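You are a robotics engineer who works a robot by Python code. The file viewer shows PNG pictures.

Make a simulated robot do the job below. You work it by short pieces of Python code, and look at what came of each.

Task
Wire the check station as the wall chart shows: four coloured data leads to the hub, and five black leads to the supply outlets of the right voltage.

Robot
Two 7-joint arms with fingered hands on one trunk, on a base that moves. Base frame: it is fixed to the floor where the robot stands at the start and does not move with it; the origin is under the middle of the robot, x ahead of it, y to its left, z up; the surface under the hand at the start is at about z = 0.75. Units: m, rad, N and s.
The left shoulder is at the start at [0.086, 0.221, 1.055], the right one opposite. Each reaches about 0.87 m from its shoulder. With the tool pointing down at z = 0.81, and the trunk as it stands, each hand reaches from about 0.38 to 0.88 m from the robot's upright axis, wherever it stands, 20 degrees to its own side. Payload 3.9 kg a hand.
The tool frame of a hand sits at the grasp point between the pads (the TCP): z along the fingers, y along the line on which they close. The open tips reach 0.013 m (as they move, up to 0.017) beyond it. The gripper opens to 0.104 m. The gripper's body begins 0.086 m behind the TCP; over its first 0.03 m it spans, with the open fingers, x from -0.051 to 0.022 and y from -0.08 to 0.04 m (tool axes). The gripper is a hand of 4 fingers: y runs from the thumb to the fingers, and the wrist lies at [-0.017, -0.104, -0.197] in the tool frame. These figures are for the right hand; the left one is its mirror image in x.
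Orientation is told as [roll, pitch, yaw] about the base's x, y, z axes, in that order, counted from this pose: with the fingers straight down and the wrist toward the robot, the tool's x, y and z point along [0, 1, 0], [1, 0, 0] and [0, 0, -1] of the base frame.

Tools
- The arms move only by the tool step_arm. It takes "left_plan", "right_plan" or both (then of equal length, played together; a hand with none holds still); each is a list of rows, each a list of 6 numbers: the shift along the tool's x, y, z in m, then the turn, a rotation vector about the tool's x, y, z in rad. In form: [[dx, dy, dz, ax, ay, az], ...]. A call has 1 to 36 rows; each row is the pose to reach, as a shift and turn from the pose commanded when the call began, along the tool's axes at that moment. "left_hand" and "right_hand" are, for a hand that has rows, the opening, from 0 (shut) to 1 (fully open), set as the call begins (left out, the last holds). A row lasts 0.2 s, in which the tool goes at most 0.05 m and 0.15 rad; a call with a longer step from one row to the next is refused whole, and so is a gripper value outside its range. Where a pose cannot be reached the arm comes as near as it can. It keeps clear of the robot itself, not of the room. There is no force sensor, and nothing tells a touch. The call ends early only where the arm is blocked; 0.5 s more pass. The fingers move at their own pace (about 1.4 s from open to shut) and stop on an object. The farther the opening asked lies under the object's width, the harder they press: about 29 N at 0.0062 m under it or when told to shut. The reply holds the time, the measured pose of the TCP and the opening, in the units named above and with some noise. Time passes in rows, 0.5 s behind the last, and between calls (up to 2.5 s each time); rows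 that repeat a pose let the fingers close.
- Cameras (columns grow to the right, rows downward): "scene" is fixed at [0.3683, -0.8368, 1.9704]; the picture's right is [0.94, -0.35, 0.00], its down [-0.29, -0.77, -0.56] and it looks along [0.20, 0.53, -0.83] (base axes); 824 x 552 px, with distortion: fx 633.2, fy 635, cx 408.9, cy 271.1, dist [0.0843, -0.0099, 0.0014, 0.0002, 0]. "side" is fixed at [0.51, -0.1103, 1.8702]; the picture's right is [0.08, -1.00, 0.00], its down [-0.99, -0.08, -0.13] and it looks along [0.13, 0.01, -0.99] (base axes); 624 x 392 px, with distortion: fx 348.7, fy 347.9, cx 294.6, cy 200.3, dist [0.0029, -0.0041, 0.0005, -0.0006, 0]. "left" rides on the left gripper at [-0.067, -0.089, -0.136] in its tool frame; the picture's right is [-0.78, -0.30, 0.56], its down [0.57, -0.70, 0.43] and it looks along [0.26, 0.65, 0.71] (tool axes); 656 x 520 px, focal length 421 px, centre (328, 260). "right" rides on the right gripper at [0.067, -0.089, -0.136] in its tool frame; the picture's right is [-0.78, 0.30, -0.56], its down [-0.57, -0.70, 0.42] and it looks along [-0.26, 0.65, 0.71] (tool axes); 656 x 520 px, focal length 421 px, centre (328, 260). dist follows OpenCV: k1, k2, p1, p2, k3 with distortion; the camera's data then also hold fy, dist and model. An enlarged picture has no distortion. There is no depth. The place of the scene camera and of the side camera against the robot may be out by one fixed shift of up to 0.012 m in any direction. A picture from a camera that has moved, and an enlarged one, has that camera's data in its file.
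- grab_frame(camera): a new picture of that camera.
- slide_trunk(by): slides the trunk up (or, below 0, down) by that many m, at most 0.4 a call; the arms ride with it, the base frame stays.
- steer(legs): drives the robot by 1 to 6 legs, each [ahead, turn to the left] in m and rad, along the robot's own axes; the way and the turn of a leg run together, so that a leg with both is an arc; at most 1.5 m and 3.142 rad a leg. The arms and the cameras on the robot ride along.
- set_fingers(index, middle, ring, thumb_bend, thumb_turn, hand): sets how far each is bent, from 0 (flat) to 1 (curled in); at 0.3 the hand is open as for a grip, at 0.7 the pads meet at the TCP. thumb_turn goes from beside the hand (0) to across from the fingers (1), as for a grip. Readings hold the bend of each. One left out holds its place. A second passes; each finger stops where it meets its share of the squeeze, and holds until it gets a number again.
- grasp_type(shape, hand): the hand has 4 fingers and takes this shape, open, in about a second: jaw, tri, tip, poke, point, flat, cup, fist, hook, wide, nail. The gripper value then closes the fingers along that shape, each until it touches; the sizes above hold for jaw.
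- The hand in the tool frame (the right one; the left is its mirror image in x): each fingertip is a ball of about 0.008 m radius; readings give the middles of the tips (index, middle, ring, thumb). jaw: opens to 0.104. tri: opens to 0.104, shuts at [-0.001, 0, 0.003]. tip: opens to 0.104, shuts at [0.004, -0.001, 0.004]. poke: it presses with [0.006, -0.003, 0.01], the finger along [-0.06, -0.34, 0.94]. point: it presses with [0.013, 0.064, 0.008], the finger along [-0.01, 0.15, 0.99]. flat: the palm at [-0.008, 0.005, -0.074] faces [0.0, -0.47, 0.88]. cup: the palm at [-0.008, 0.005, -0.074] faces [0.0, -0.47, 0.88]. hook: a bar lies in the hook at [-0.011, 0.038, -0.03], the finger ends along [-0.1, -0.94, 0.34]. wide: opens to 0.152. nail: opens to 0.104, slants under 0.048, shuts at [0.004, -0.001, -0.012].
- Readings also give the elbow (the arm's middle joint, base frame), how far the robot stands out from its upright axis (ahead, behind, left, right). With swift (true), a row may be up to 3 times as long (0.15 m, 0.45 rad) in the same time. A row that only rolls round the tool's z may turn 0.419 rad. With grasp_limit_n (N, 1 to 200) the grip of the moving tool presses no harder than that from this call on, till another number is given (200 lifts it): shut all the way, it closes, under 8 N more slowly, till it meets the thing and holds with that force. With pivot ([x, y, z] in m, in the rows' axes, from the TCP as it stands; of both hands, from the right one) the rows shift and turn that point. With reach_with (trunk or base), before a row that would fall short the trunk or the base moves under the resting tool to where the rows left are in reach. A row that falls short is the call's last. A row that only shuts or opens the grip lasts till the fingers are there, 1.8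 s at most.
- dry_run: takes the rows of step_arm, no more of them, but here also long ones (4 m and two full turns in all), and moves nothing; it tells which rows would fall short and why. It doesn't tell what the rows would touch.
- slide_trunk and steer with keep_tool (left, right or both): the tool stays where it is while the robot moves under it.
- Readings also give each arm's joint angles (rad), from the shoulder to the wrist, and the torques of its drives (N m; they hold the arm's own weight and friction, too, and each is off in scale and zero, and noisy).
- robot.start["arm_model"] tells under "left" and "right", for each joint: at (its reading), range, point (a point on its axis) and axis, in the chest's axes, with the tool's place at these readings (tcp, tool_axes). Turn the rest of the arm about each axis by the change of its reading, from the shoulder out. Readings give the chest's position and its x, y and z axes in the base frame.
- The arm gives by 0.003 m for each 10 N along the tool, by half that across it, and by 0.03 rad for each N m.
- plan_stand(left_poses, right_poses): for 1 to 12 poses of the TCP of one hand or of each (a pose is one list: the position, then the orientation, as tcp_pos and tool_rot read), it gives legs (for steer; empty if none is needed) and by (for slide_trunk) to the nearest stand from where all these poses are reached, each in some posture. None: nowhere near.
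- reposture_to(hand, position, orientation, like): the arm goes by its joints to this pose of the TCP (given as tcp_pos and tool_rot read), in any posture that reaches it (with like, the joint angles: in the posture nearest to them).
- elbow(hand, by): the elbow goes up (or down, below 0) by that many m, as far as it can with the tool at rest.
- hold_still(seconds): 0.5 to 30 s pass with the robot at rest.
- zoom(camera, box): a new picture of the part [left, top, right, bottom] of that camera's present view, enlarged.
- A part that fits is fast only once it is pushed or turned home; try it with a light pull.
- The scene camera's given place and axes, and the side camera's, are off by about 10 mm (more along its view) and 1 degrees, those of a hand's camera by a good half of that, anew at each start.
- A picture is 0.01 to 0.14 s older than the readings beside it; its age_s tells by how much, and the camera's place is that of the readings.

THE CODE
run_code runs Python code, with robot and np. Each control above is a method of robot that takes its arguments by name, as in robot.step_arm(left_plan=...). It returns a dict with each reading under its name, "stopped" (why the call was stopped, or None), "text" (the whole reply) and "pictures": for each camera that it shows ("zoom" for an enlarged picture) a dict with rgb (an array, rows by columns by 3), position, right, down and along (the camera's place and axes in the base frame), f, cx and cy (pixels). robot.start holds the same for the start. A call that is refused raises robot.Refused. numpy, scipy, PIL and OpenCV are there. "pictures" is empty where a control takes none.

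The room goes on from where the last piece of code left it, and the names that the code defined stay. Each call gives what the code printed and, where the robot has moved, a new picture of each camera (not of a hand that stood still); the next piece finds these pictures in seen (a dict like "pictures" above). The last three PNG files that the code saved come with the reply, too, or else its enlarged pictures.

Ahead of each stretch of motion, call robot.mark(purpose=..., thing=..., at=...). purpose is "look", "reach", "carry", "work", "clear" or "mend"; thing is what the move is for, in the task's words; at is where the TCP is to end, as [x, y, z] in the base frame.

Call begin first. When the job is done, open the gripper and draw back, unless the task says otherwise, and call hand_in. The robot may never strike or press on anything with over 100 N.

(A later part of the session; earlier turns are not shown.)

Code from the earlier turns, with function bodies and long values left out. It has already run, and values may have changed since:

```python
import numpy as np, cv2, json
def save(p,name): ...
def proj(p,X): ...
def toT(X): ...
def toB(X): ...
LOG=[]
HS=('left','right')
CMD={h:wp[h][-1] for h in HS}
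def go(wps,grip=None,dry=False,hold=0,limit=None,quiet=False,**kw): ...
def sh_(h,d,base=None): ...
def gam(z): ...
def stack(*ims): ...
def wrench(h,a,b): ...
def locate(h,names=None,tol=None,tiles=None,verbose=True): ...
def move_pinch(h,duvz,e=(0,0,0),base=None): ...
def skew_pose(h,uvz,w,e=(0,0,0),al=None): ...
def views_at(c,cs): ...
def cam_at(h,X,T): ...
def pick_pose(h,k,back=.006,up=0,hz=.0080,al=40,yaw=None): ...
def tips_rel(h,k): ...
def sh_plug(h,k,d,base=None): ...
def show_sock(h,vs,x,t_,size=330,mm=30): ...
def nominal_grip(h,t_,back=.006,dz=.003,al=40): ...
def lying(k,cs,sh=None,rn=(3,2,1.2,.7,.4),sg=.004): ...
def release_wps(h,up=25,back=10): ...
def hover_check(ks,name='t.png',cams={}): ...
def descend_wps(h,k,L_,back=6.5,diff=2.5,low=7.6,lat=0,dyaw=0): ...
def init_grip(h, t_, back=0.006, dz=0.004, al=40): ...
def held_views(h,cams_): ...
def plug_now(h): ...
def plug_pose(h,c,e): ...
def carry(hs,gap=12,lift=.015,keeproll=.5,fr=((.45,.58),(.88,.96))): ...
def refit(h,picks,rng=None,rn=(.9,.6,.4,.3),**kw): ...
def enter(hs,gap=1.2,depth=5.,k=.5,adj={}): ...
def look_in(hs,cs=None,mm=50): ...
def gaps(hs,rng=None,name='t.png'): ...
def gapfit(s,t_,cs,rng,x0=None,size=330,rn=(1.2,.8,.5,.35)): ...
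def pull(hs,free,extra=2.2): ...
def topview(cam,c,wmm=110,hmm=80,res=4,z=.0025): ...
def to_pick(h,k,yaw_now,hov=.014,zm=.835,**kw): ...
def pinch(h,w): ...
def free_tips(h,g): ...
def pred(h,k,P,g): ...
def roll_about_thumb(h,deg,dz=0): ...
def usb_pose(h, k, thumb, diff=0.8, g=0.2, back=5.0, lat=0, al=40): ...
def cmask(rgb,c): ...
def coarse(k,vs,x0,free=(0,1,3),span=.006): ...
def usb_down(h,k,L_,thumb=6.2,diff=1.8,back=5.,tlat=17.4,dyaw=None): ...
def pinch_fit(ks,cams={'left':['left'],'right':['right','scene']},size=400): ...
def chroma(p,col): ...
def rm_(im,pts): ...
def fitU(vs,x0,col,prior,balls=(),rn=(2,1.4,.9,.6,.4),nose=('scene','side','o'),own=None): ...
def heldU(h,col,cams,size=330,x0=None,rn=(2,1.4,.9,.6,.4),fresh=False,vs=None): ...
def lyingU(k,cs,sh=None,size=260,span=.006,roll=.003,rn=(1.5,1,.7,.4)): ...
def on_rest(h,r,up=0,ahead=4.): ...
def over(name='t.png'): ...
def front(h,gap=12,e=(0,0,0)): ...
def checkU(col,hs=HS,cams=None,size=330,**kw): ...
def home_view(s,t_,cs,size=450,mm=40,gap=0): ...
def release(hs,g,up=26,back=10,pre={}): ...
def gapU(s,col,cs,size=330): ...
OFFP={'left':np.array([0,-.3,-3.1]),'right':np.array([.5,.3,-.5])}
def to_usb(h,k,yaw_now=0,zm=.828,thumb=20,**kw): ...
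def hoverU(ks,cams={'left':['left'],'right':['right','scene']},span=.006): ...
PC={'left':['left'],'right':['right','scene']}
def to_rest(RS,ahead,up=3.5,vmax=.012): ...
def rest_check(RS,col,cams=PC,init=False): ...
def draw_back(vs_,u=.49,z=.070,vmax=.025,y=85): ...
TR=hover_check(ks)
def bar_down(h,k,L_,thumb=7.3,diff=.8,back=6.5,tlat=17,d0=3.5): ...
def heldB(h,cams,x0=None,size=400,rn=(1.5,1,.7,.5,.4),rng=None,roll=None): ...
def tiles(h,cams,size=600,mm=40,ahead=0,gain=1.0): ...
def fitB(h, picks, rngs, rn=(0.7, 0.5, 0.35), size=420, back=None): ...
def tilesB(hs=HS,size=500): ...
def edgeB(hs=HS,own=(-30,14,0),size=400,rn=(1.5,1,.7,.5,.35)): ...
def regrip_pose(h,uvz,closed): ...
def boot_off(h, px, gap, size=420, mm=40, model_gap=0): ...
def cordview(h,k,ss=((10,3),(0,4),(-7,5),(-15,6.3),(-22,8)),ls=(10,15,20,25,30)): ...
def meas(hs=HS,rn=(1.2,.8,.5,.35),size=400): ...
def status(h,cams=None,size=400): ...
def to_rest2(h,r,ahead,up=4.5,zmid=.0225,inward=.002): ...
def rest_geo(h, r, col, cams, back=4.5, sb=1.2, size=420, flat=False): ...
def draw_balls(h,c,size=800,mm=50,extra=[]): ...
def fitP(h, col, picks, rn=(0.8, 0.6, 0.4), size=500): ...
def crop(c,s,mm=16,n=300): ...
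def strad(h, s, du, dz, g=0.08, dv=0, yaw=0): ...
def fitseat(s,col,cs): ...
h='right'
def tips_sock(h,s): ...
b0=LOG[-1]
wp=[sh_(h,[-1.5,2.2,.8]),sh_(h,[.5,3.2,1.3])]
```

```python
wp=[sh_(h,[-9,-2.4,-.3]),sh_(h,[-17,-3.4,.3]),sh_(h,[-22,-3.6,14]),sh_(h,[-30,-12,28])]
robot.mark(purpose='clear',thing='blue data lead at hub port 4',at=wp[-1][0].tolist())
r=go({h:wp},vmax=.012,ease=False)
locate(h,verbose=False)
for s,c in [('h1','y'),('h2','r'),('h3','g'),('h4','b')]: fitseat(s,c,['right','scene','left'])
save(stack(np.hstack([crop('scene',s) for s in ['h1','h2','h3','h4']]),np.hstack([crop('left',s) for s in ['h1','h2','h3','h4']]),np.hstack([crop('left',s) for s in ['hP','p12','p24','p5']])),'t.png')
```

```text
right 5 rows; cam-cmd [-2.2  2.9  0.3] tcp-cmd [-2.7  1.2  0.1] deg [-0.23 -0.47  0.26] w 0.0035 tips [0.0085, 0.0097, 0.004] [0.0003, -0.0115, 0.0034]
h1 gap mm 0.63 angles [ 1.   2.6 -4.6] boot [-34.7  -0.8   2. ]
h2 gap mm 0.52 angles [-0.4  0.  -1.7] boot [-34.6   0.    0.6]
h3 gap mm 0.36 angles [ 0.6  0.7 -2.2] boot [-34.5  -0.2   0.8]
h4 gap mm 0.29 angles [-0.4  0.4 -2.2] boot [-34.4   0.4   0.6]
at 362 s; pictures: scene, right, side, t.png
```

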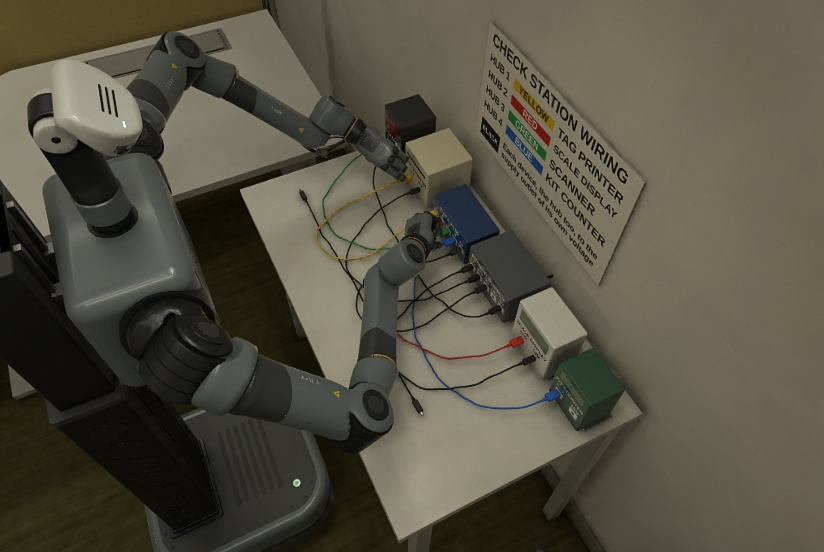

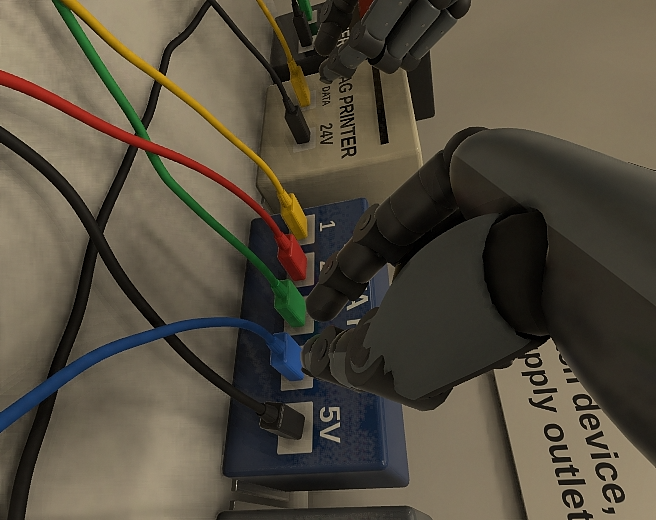

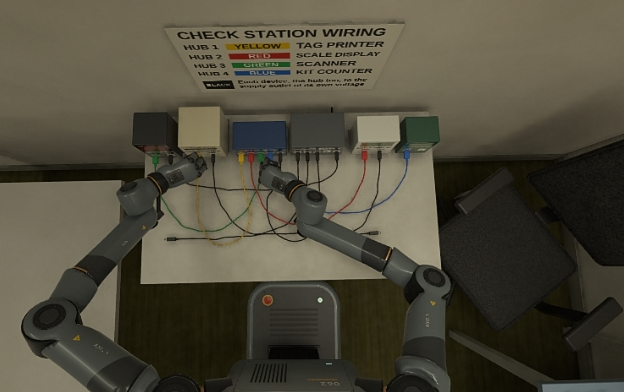

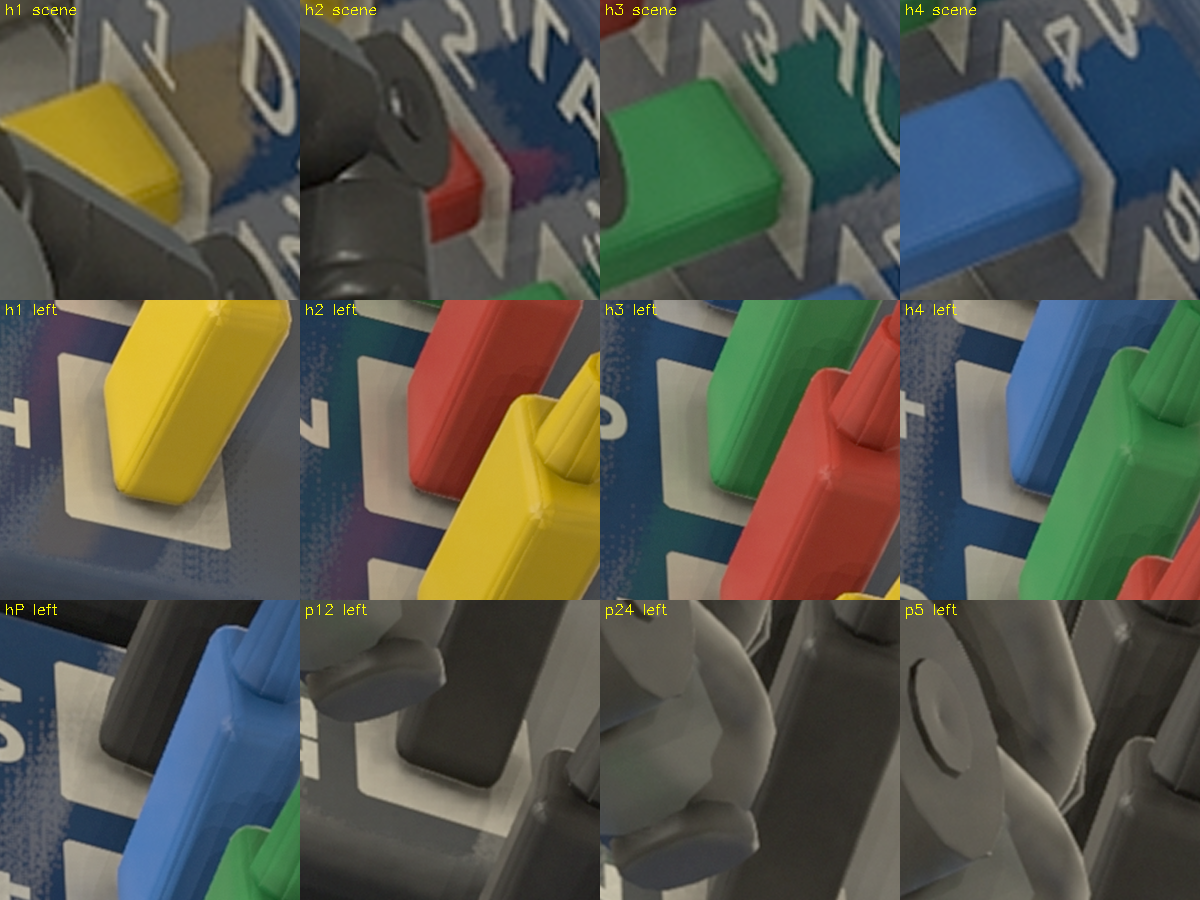

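```python
save(stack(np.hstack([crop('right',s) for s in ['prP','prD','scP','scD']]),np.hstack([crop('left','prP'),crop('left','prD'),crop('scene','prP'),crop('right','hP')]),np.hstack([crop('side',s,mm=25) for s in ['prP','prD','scP','scD']])),'t.png')
ks=dict(left='k5L',right='k5R'); sk=dict(left='p18',right='kcP'); OFF={h:OFFP[h].copy() for h in HS}
wp={h:to_usb(h,ks[h],thumb=22,diff=1.5,g=.18,back=6) for h in HS}
for h in HS: print(h,np.round(toT(CMD[h][0]),3),[np.round(toT(w[0]),3).tolist() for w in wp[h]])
r=go(wp,dry=True); print(r['text'])
```

```text
left [0.767 0.133 0.83 ] [[0.65, 0.181, 0.837], [0.535, 0.222, 0.803], [0.535, 0.222, 0.783]]
right [ 0.749 -0.103  0.826] [[0.643, -0.261, 0.834], [0.539, -0.413, 0.799], [0.539, -0.413, 0.779]]
19 rows; every row is in reach
every row is in reach
left fingertips at the last pose, as now bent (base frame): [[0.53, 0.273, 0.772], [0.508, 0.246, 0.819], [0.498, 0.253, 0.836], [0.494, 0.264, 0.771]]
right fingertips at the last pose, as now bent (base frame): [[0.587, -0.359, 0.771], [0.566, -0.34, 0.818], [0.557, -0.349, 0.835], [0.564, -0.362, 0.772]]
at 362 s; pictures: scene, side, t.png
```

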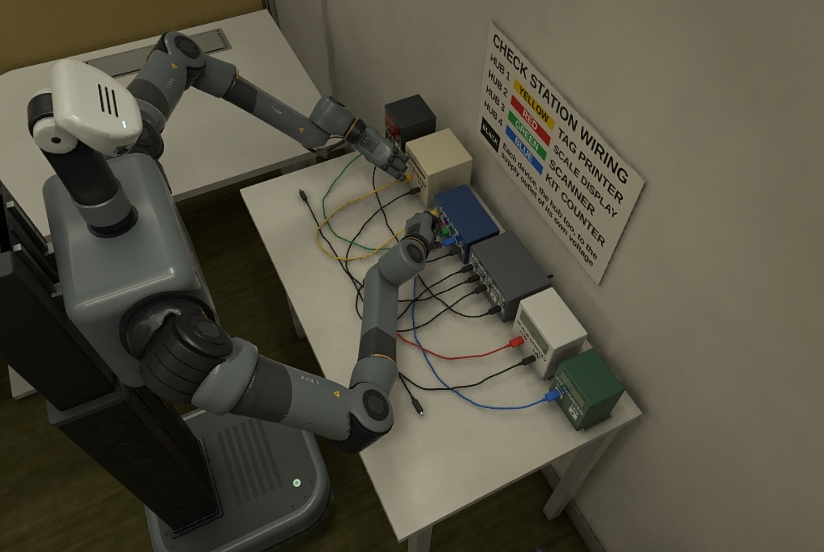

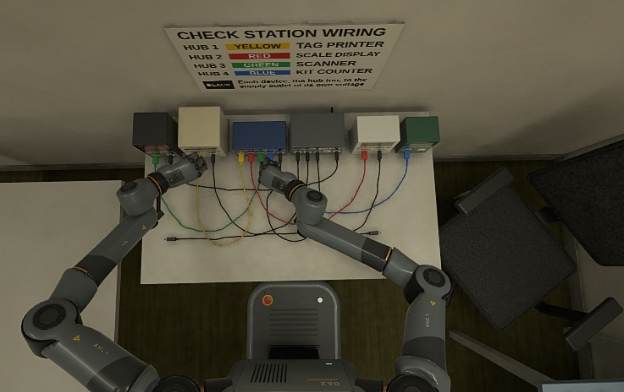

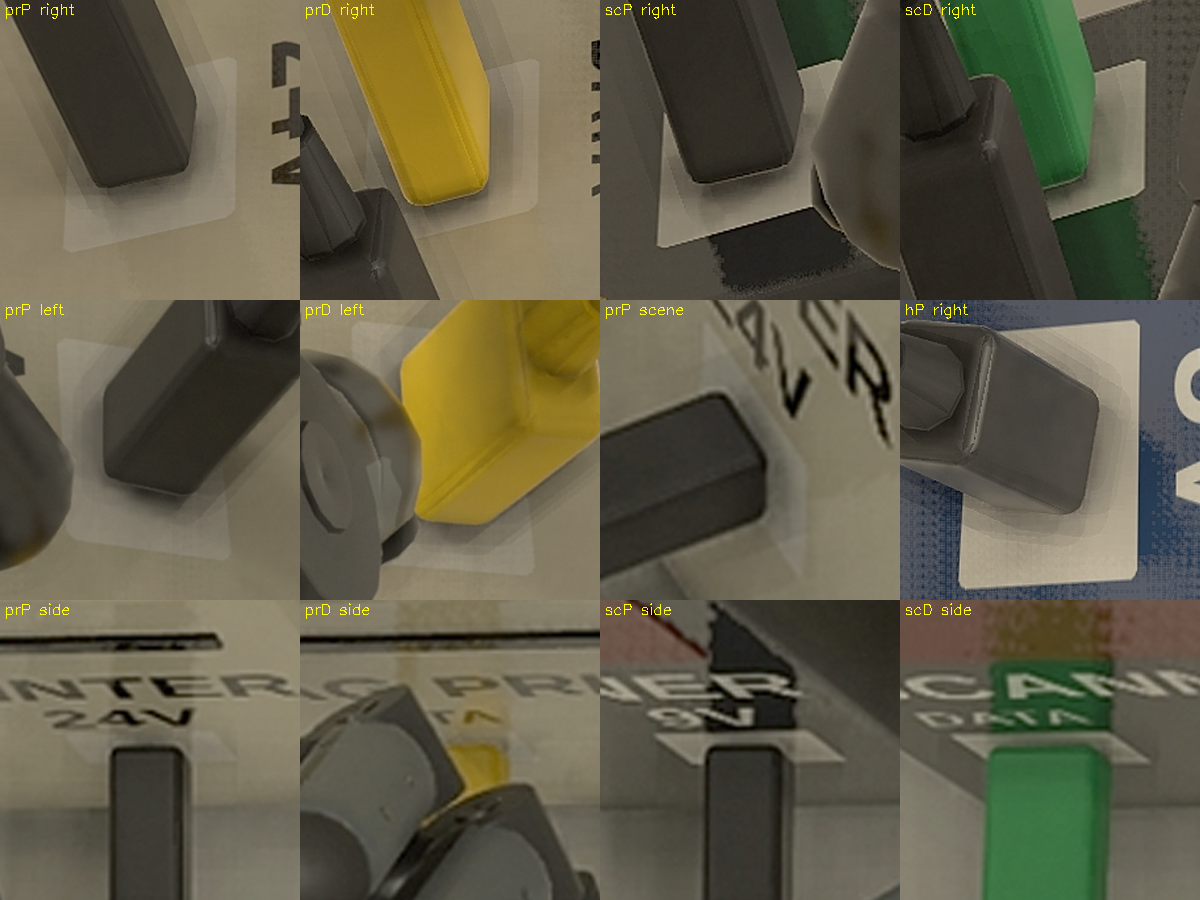

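```python
robot.mark(purpose='reach',thing='last black lead (18 V to the kit counter)',at=wp['left'][-1][0].tolist())
r=go(wp,grip={h:.18 for h in HS})
TR.update(hover_check(ks)); b0=LOG[-1]
save(np.hstack([cordview(h,ks[h]) for h in HS]),'t2.png')
```

```text
left 19 rows; cam-cmd [-1.2 -1.  -5.2] tcp-cmd [-1.2 -2.1 -5.4] deg [-0.38  0.03  0.33] w 0.0181 tips [-0.0078, 0.0167, 0.0041] [-0.0001, -0.0185, 0.0027]
right 19 rows; cam-cmd [ 0.4 -0.2 -2.6] tcp-cmd [ 0.2  0.2 -2.8] deg [-0.13 -0.4   0.33] w 0.016 tips [0.0081, 0.0158, 0.0043] [0.0, -0.0176, 0.0033]
left located scD:38/0.02 shift [-0.13 -0.11  0.42] mrad [-0.3 -0.7 -0.4]
k5L seen shift [-0.5 -0.2 -0.9] along ray 3.2 yaw 90.3 was 90.6
left tips seen [-0.0082  0.017   0.0041] [-0.0009 -0.0192  0.0034] read [-0.0078  0.0167  0.0041] [-0.0001 -0.0185  0.0027]
left tips (fwd,left,height) [[-4.4, -16.9, 22.1], [-9.3, 19.6, 20.1]] mid [-6.8  1.3 21.1] true-cmd [-1.4 -1.1 -4.7]
right located kcD:34/0.04 kcP:57/0.05 shift [-0.42 -0.52  0.08] mrad [-0.9  0.3  0.3]
k5R seen shift [ 0.1  0.2 -0.3] along ray 4.4 yaw -86.8 was -87.3
right tips seen [0.0075 0.0164 0.0036] [-0.     -0.0183  0.0037] read [0.0081 0.0158 0.0043] [ 0.     -0.0176  0.0033]
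right tips (fwd,left,height) [[-3.4, 16.9, 21.9], [-6.8, -18.4, 19.0]] mid [-5.1 -0.7 20.4] true-cmd [-0.1 -0.8 -2.5]
at 366 s; pictures: scene, right, left, side, t.png, t2.png
```

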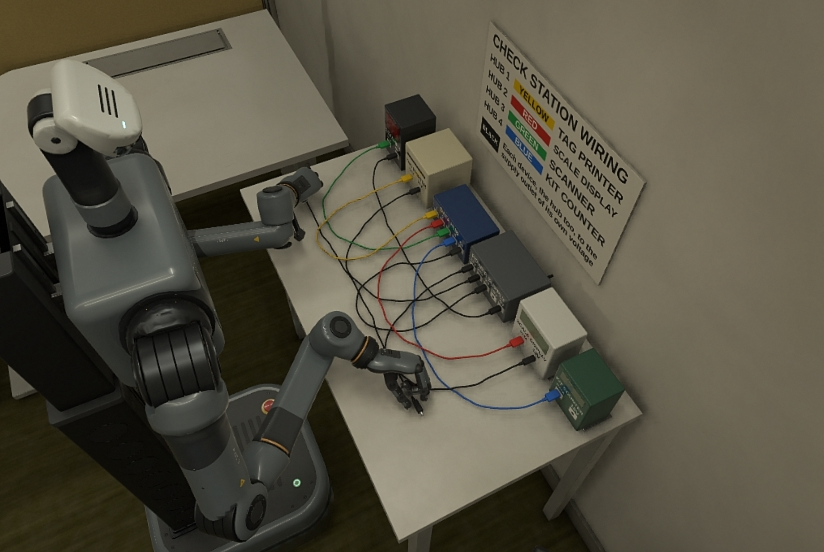

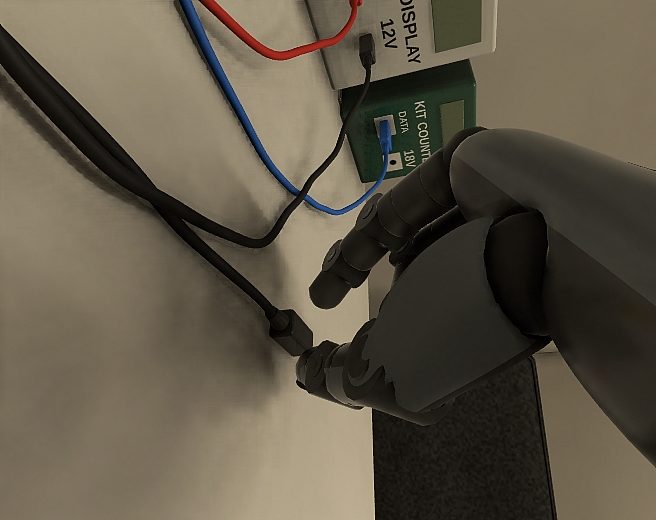

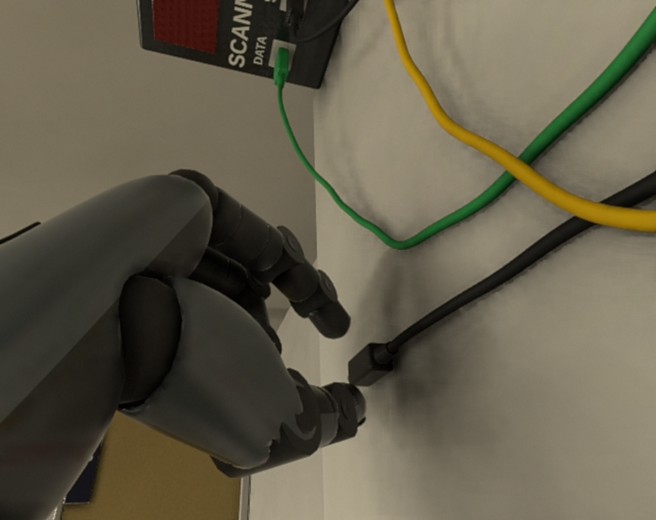

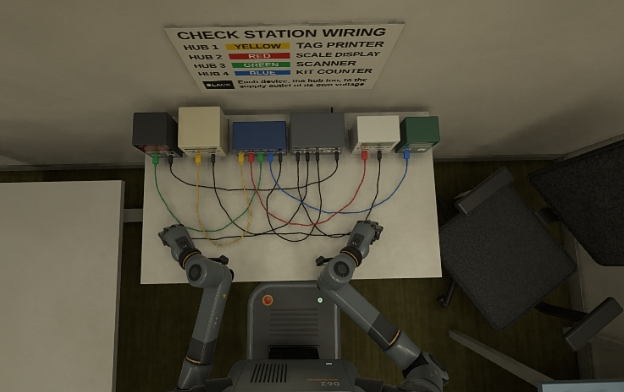

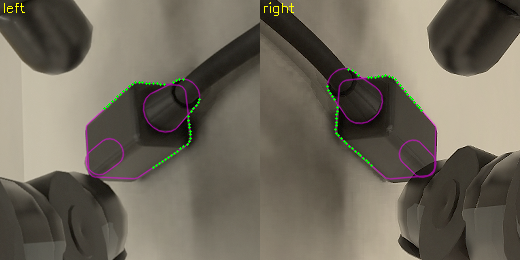

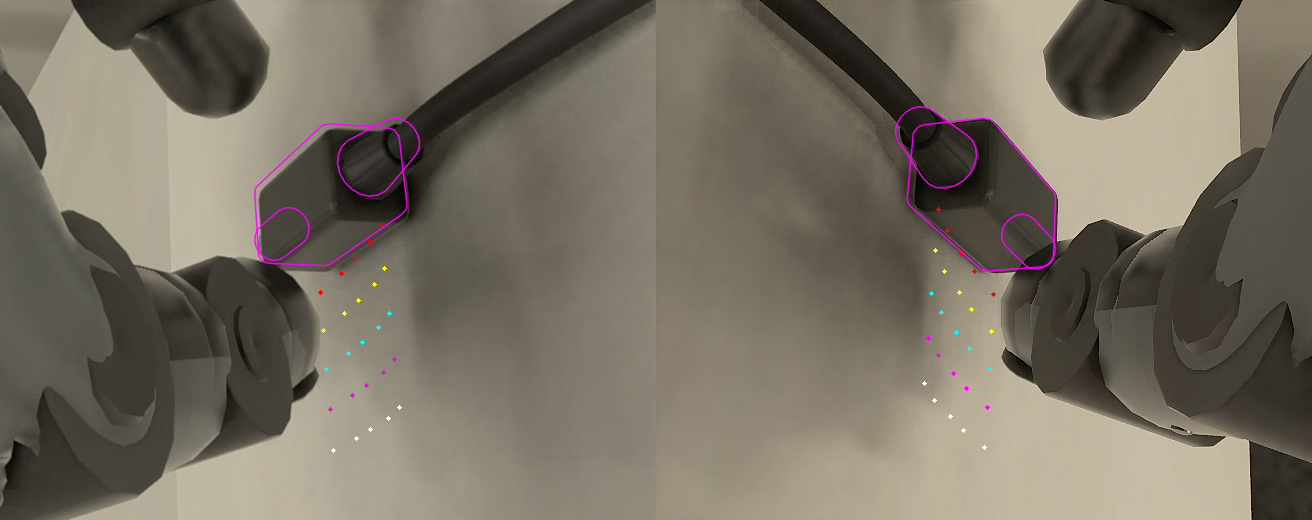

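```python
TR['left'][:,2]+=.5; TR['left'][:,1]-=.4
wp={h:bar_down(h,ks[h],TR[h]) for h in HS}
robot.mark(purpose='reach',thing='last black lead (18 V to the kit counter)',at=wp['left'][-1][0].tolist())
r=go(wp,vmax=.007,ease=False)
TR.update(hover_check(ks))
for h in HS: print(h,'F',np.round(wrench(h,b0,LOG[-1])[0],1))
save(np.hstack([cordview(h,ks[h]) for h in HS]),'t2.png')
```

```text
left dyaw -2.2 roll 1.9 move [  2.   -2.2 -13.3]
right dyaw -0.1 roll -3.3 move [ -0.5   1.4 -11.7]
left 3 rows; cam-cmd [-0.4 -1.3 -2.9] tcp-cmd [-1.2 -1.4 -3.4] deg [0.03 0.06 0.05] w 0.0187 tips [-0.0078, 0.0167, 0.0041] [0.001, -0.0179, 0.0032]
right 3 rows; cam-cmd [ 0.2 -0.  -1.4] tcp-cmd [-1.8  0.6 -1.2] deg [ 0.03 -0.71  0.41] w 0.0163 tips [0.0081, 0.0158, 0.0043] [0.0003, -0.0168, 0.0034]
left located scD:41/0.06 scP:10/0.05 shift [-0.58  0.53  0.4 ] mrad [-0.7 -0.8 -0.5]
k5L seen shift [-0.7  0.  -0.5] along ray 3.7 yaw 90.1 was 90.6
left tips seen [-0.0082  0.017   0.0041] [ 0.0003 -0.0186  0.0038] read [-0.0078  0.0167  0.0041] [ 0.001  -0.0179  0.0032]
left tips (fwd,left,height) [[-3.5, -19.6, 9.9], [-5.4, 16.9, 9.6]] mid [-4.4 -1.3  9.8] true-cmd [-1.1 -0.7 -2.4]
right located kcD:38/0.05 kcP:45/0.05 shift [-0.89 -0.06  0.22] mrad [-0.1  0.1  0.2]
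k5R seen shift [ 0.1  0.2 -0.3] along ray 4.0 yaw -86.9 was -87.3
right tips seen [0.0075 0.0164 0.0035] [-0.0006 -0.0177  0.0035] read [0.0081 0.0158 0.0043] [ 0.0003 -0.0168  0.0034]
right tips (fwd,left,height) [[-4.6, 17.8, 9.5], [-7.6, -17.2, 9.1]] mid [-6.1  0.3  9.3] true-cmd [-0.7 -0.1 -1.2]
left F [ 0.5  0.3 -3.8]
right F [-1.9  0.5 -1.5]
at 367 s; pictures: scene, right, left, side, t.png, t2.png
```

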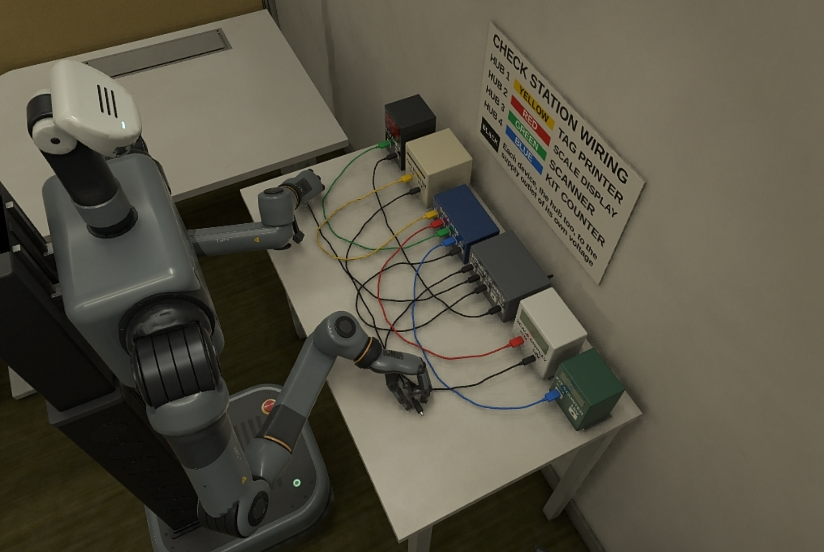

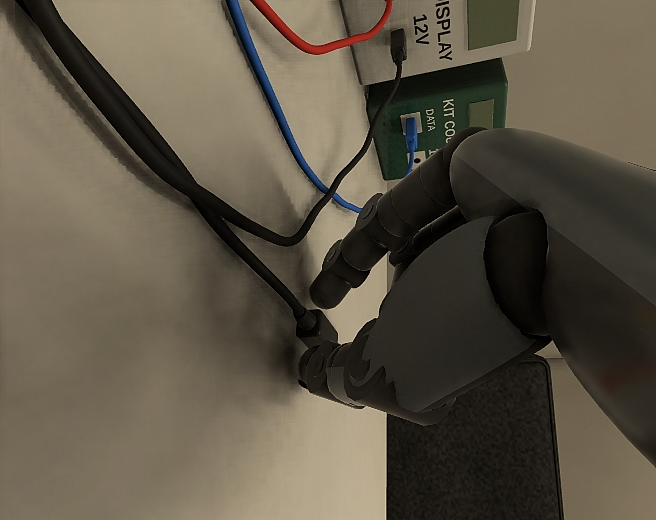

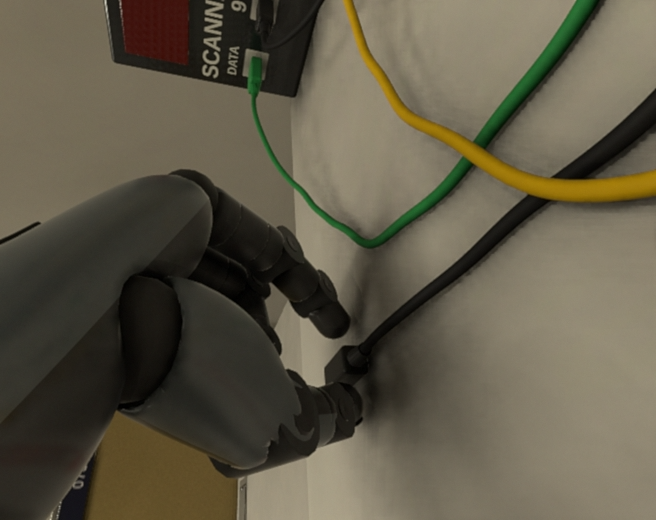

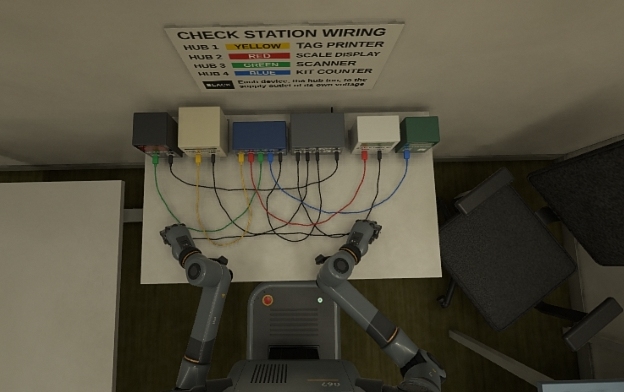

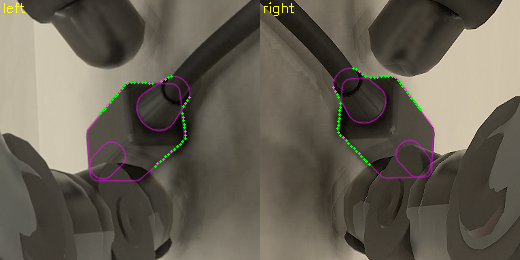

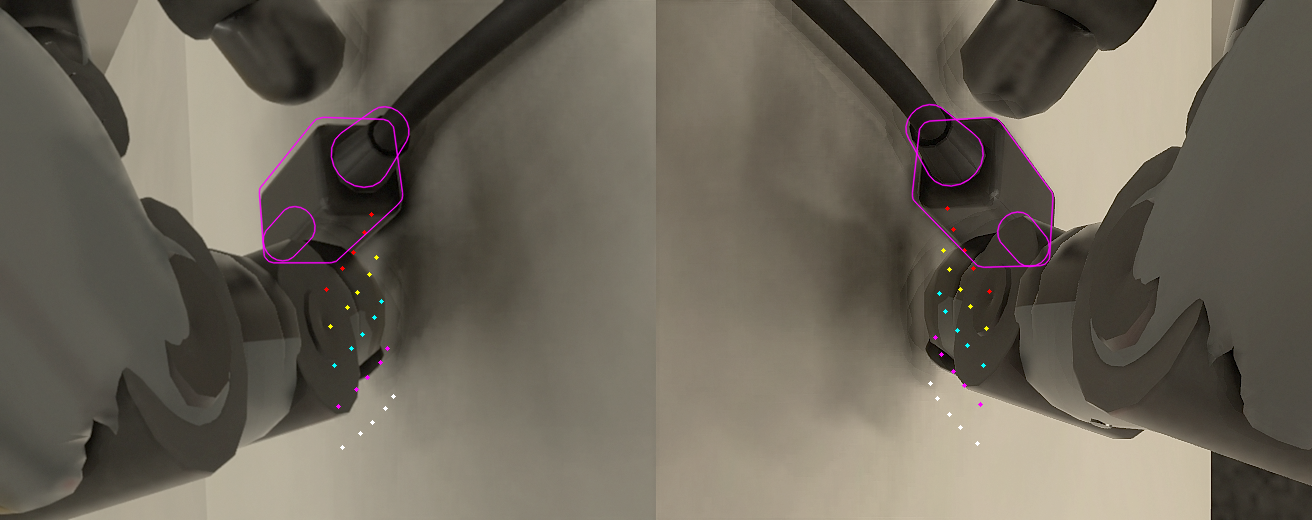

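```python
robot.mark(purpose='reach',thing='last black lead (18 V to the kit counter)',at=CMD['left'][0].tolist())
r=go({h:[CMD[h]] for h in HS},grip={h:0 for h in HS},limit=20,hold=2)
ims=[]
for h in HS:
    locate(h); init_grip(h,'B',back=.005); x,im=heldB(h,PC[h]); ims.append(im)
save(stack(*ims),'t.png')
```

```text
left 2 rows; cam-cmd [ 1.2 -0.9 -1.8] tcp-cmd [ 0.9 -1.  -3.3] deg [ 0.06 -0.35  0.08] w 0.0046 tips [-0.0081, 0.0101, 0.004] [0.0029, -0.0086, 0.0018]
right 2 rows; cam-cmd [-0.3  0.7  0.4] tcp-cmd [-1.5  0.7 -1. ] deg [ 0.01 -0.5   0.14] w 0.0061 tips [0.0083, 0.0095, 0.0041] [-0.0028, -0.0084, 0.0018]
left located scD:44/0.06 scP:12/0.03 shift [-0.27  0.31 -0.41] mrad [-0.4 -0.3 -0.3]
left tips seen [-0.0079  0.0107  0.0035] [ 0.0033 -0.0092  0.0019] read [-0.0081  0.0101  0.004 ] [ 0.0029 -0.0086  0.0018]
left centre [0.5383 0.2279 0.7592] height 8.2 ypr [88.5 -2.4 15.9] tips in plug [[-6.2, -11.3, 5.1], [-4.1, 11.5, 3.6]]
right located kcD:38/0.09 kcP:54/0.05 shift [-0.55 -0.36 -1.26] mrad [-0.4 -1.  -0.1]
right tips seen [0.007  0.0103 0.003 ] [-0.0028 -0.0087  0.002 ] read [0.0083 0.0095 0.0041] [-0.0028 -0.0084  0.0018]
right centre [ 0.5398 -0.418   0.76  ] height 9.1 ypr [-81.   -1.9 -11.1] tips in plug [[-4.7, 12.0, 2.9], [-5.4, -9.4, 2.6]]
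at 369 s; pictures: scene, right, left, side, t.png
```

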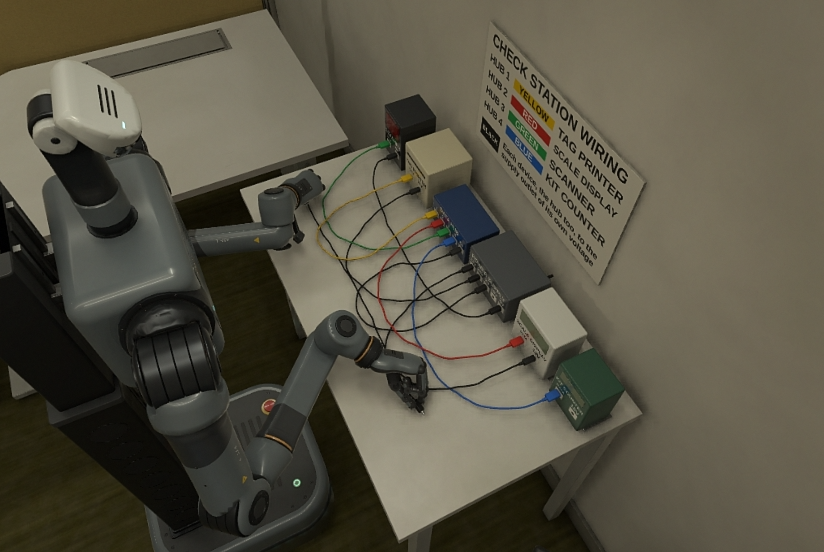

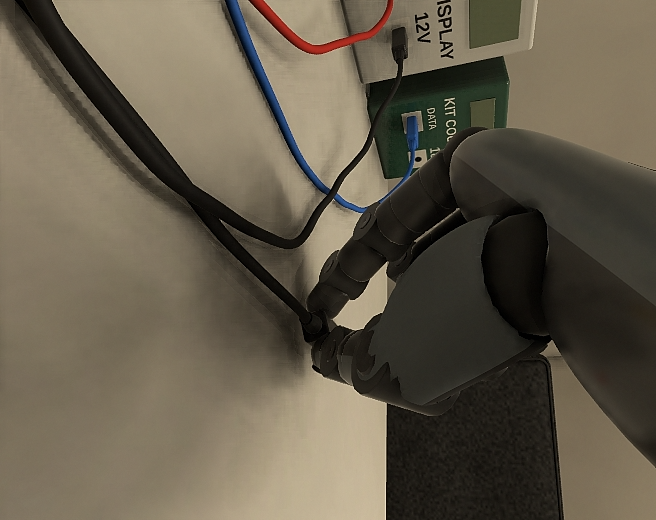

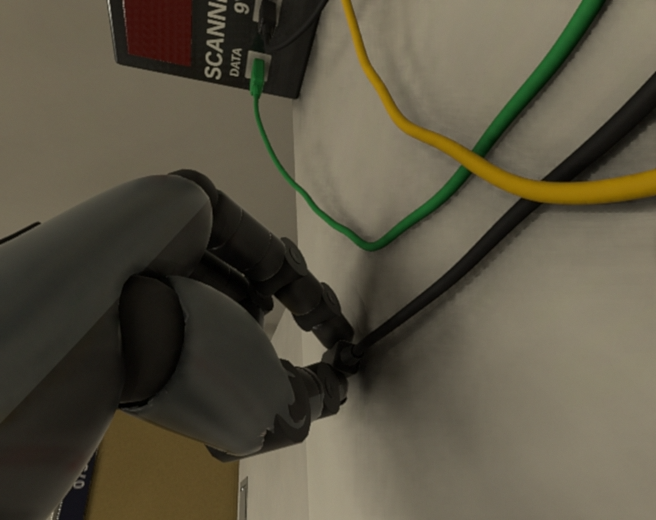

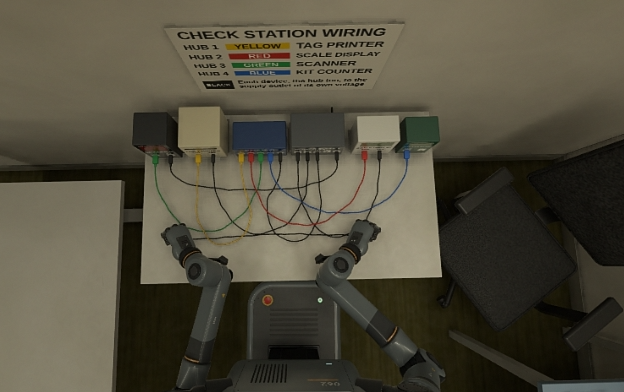

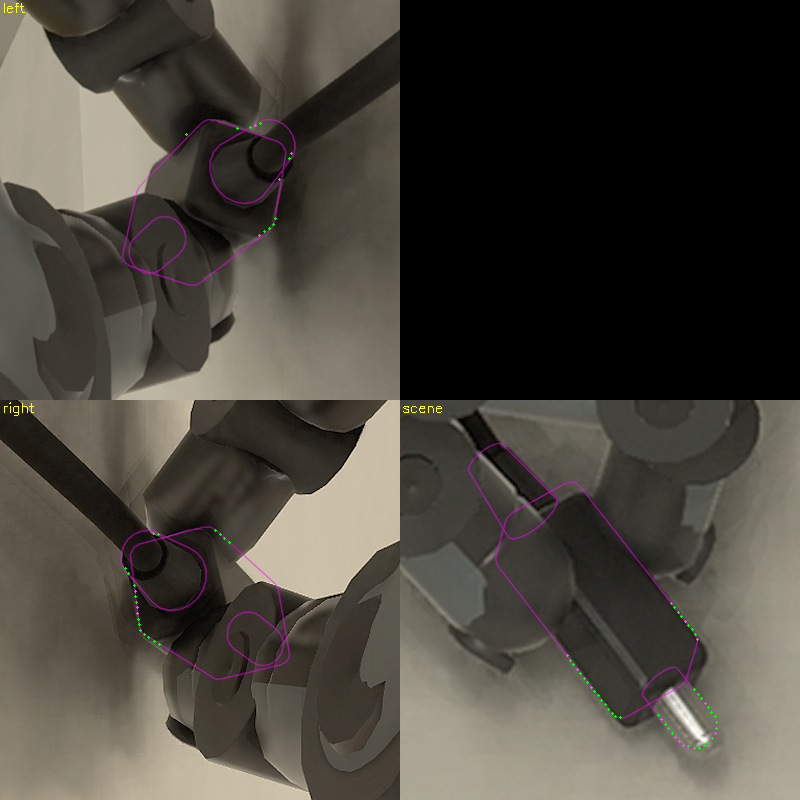

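```python
def cropX(c,X,mm=18,n=500,g=.55):
    p=views_at(X,[c])[0]; q=proj(p,X)[0]; d=np.linalg.norm(X-p['position']); hw=mm/1000/d*p['f']; k=n/2/hw
    M=np.array([[k,0,n/2-q[0]*k],[0,k,n/2-q[1]*k]])
    im=cv2.warpAffine(p['rgb'],M,(n,n),flags=cv2.INTER_CUBIC); im=np.clip((im/160.)**g*255,0,255).astype(np.uint8); return im
cL=toB(plug_now('left')[0]); cR=toB(plug_now('right')[0])
save(stack(np.hstack([cropX('left',cL),cropX('right',cR)]),np.hstack([cropX('side',cL,mm=30),cropX('scene',cR,mm=25)])),'t.png')
# earlier barrel grips, for comparison
prev=None
for i,r_ in enumerate(LOG):
    for h in HS:
        w=r_.get(h+'_width')
        if w is not None and i>0 and LOG[i-1].get(h+'_width',0)>.013 and w<.0125: print(i,h,w,r_[h+'_fingertips'][0],r_[h+'_fingertips'][3])
```

```text
7 left 0.0035 [-0.0072, 0.0108, 0.005] [0.0011, -0.0135, 0.0033]
7 right 0.007 [0.0081, 0.0085, 0.0039] [-0.0035, -0.0112, 0.0022]
13 right 0.0097 [0.0077, 0.0101, 0.0041] [0.0091, -0.0149, 0.0051]
14 left 0.0004 [-0.008, 0.0093, 0.0053] [-0.0062, -0.0064, 0.0015]
19 left 0.009 [-0.0079, 0.0139, 0.0062] [-0.0075, -0.0099, 0.0048]
27 right 0.0081 [0.008, 0.0161, 0.0051] [0.0064, -0.007, 0.0028]
33 right 0.0103 [0.0078, 0.0121, 0.0048] [-0.0004, -0.0132, 0.0021]
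39 left 0.008 [-0.0088, 0.0088, 0.0033] [0.0047, -0.009, 0.0012]
48 left 0.01 [-0.0084, 0.0121, 0.0045] [0.0027, -0.0124, 0.0036]
48 right 0.0082 [0.0082, 0.0126, 0.0041] [-0.0009, -0.0134, 0.0029]
59 left 0.0108 [-0.0074, 0.0093, 0.0033] [0.0025, -0.009, 0.0014]
59 right 0.007 [0.0074, 0.0118, 0.0058] [-0.0019, -0.0129, 0.0036]
63 right 0.0105 [0.0073, 0.0132, 0.0043] [-0.0021, -0.013, 0.0022]
85 left 0.0122 [-0.0079, 0.0131, 0.0039] [0.0005, -0.013, 0.0031]
87 left 0.0123 [-0.0086, 0.0118, 0.003] [-0.0005, -0.0138, 0.0027]
99 left 0.01 [-0.0077, 0.0125, 0.0051] [0.0008, -0.0138, 0.003]
99 right 0.0124 [0.0077, 0.0126, 0.0044] [-0.002, -0.0153, 0.0026]
103 left 0.0102 [-0.0082, 0.0121, 0.0036] [0.0028, -0.0127, 0.0022]
117 left 0.0077 [-0.0079, 0.0086, 0.004] [0.0036, -0.0105, 0.0012]
117 right 0.0035 [0.0066, 0.0091, 0.0033] [-0.0048, -0.0085, 0.003]
125 right 0.0106 [0.0084, 0.0098, 0.004] [-0.0009, -0.0134, 0.0011]
140 left 0.0083 [-0.0079, 0.01, 0.0044] [0.002, -0.0106, 0.0019]
140 right 0.0083 [0.0084, 0.0107, 0.0032] [-0.0029, -0.0091, 0.0017]
163 right 0.0002 [0.0073, 0.0034, 0.0032] [-0.0017, -0.007, 0.0036]
166 right 0.0083 [0.0079, 0.0142, 0.0052] [-0.0025, -0.0132, 0.0032]
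186 left 0.0091 [-0.0084, 0.0124, 0.0047] [0.0011, -0.0146, 0.0031]
211 right 0.0056 [0.0074, 0.0096, 0.0037] [0.0006, -0.0123, 0.0025]
223 left 0.0046 [-0.0081, 0.0101, 0.004] [0.0029, -0.0086, 0.0018]
223 right 0.0061 [0.0083, 0.0095, 0.0041] [-0.0028, -0.0084, 0.0018]
at 369 s; pictures: t.png
```

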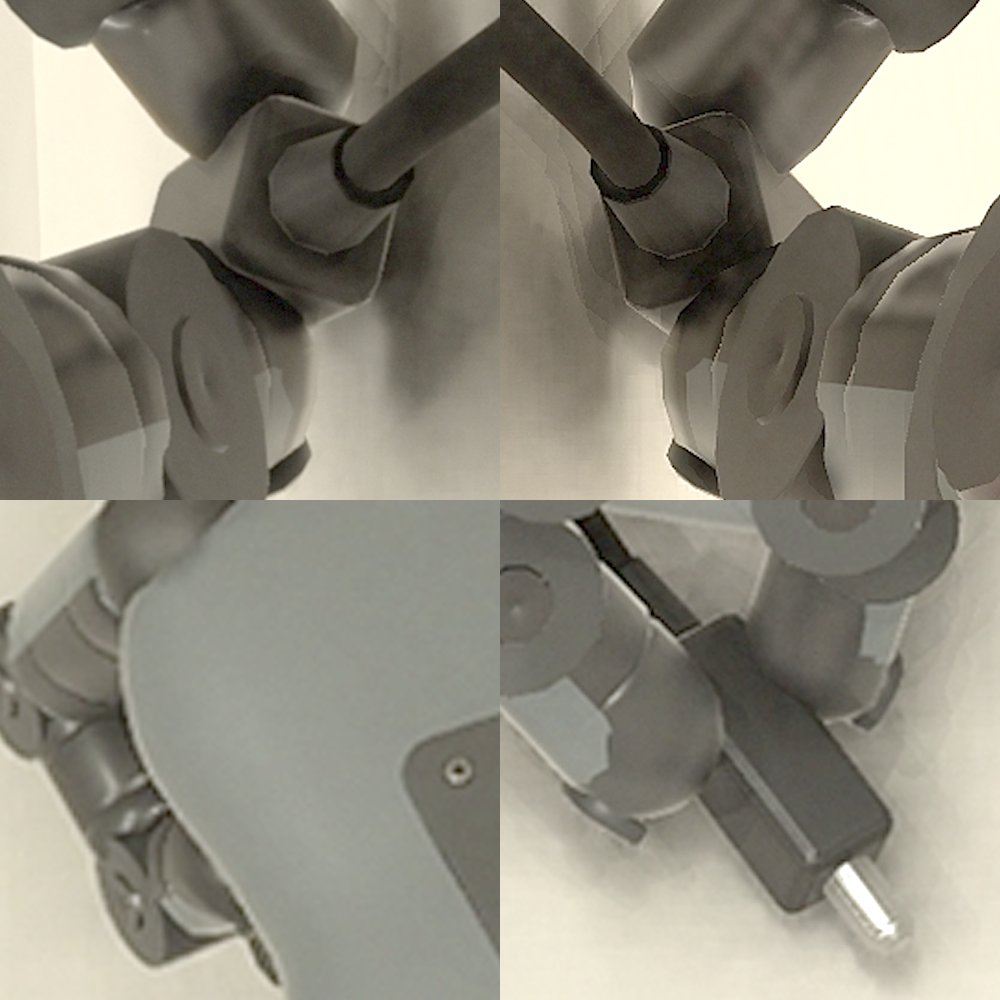

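```python
a=tiles('left',['left']); b=tiles('right',['right','scene'])
save(np.hstack([a,b]),'t.png'); over('t2.png')
```

```text
at 369 s; pictures: t.png, t2.png
```

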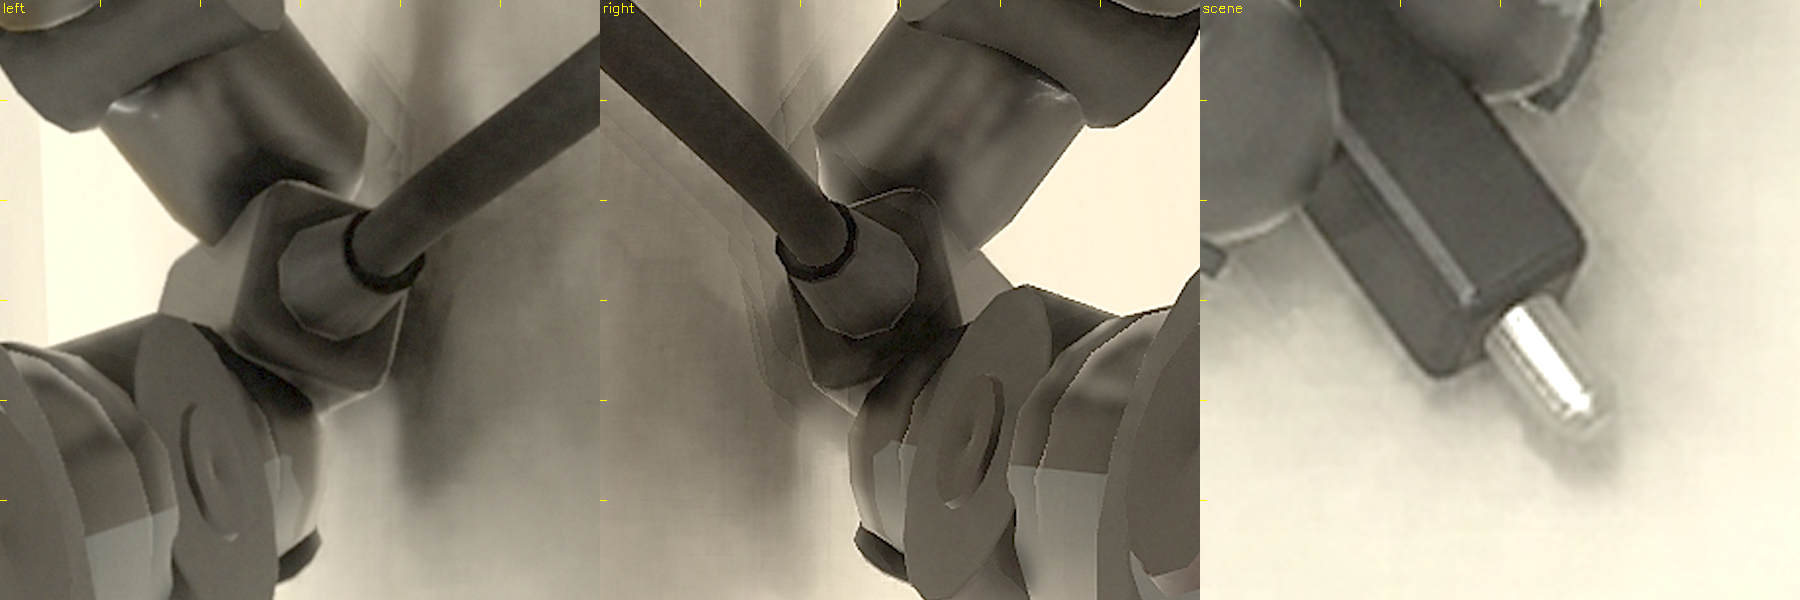

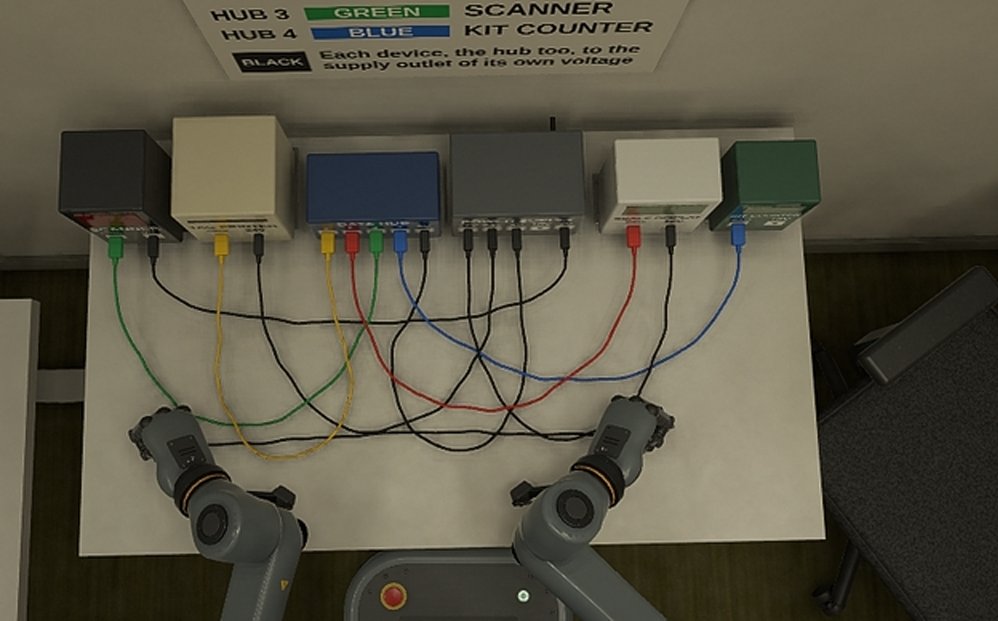

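```python
x,i1=fitB('left',[('left','boot',(385,250)),('left','rti',(283,188)),('left','rtt',(236,338)),('left','rbt',(378,383))],{'left':(-30,14,0)})
x,i2=fitB('right',[('right','boot',(216,238)),('right','rti',(325,195)),('right','rbt',(220,383)),('scene','fti',(380,243)),('scene','ftt',(270,298)),('scene','fbt',(240,372)),('scene','nose',(372,398))],{'right':(-30,14,0),'scene':(2,30,0)})
save(stack(i1,i2),'t.png')
for h in HS: print(h,plug_now(h))
wp=draw_back({'left':.2205,'right':-.4135},u=.445,y=85)
for h in HS: print(h,np.round(toT(CMD[h][0]),4),[np.round(toT(w[0]),4).tolist() for w in wp[h]])
r=go(wp,dry=True,vmax=.025); print(r['text'])
```

```text
left nose-socket [-256.54  529.01  -34.53] ypr [81.3  0.7 17. ] tips in plug [[-9.2, -8.5, 5.5], [-10.3, 13.2, 4.5]] [25]
right nose-socket [-257.06  135.76  -31.78] ypr [-80.8  -0.4 -15.8] tips in plug [[-6.6, 10.8, 3.2], [-7.0, -10.4, 3.3]] [20, 71]
left (array([0.5411, 0.2318, 0.7567]), array([81.2521,  0.7239, 16.9623]))
right (array([ 0.5404, -0.4193,  0.759 ]), array([-80.808 ,  -0.352 , -15.8229]))
left [0.5371 0.2229 0.7688] [[0.5315, 0.2194, 0.8087], [0.4891, 0.2147, 0.8315], [0.441, 0.2111, 0.8335]]
right [ 0.5404 -0.4129  0.7664] [[0.5327, -0.4102, 0.8029], [0.4909, -0.4079, 0.8259], [0.4432, -0.407, 0.8279]]
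7 rows; every row is in reach
every row is in reach
left fingertips at the last pose, as now bent (base frame): [[0.432, 0.251, 0.824], [0.412, 0.221, 0.876], [0.401, 0.228, 0.892], [0.41, 0.25, 0.825]]
right fingertips at the last pose, as now bent (base frame): [[0.491, -0.363, 0.82], [0.466, -0.337, 0.874], [0.458, -0.347, 0.89], [0.47, -0.366, 0.823]]
at 369 s; pictures: scene, side, t.png
```

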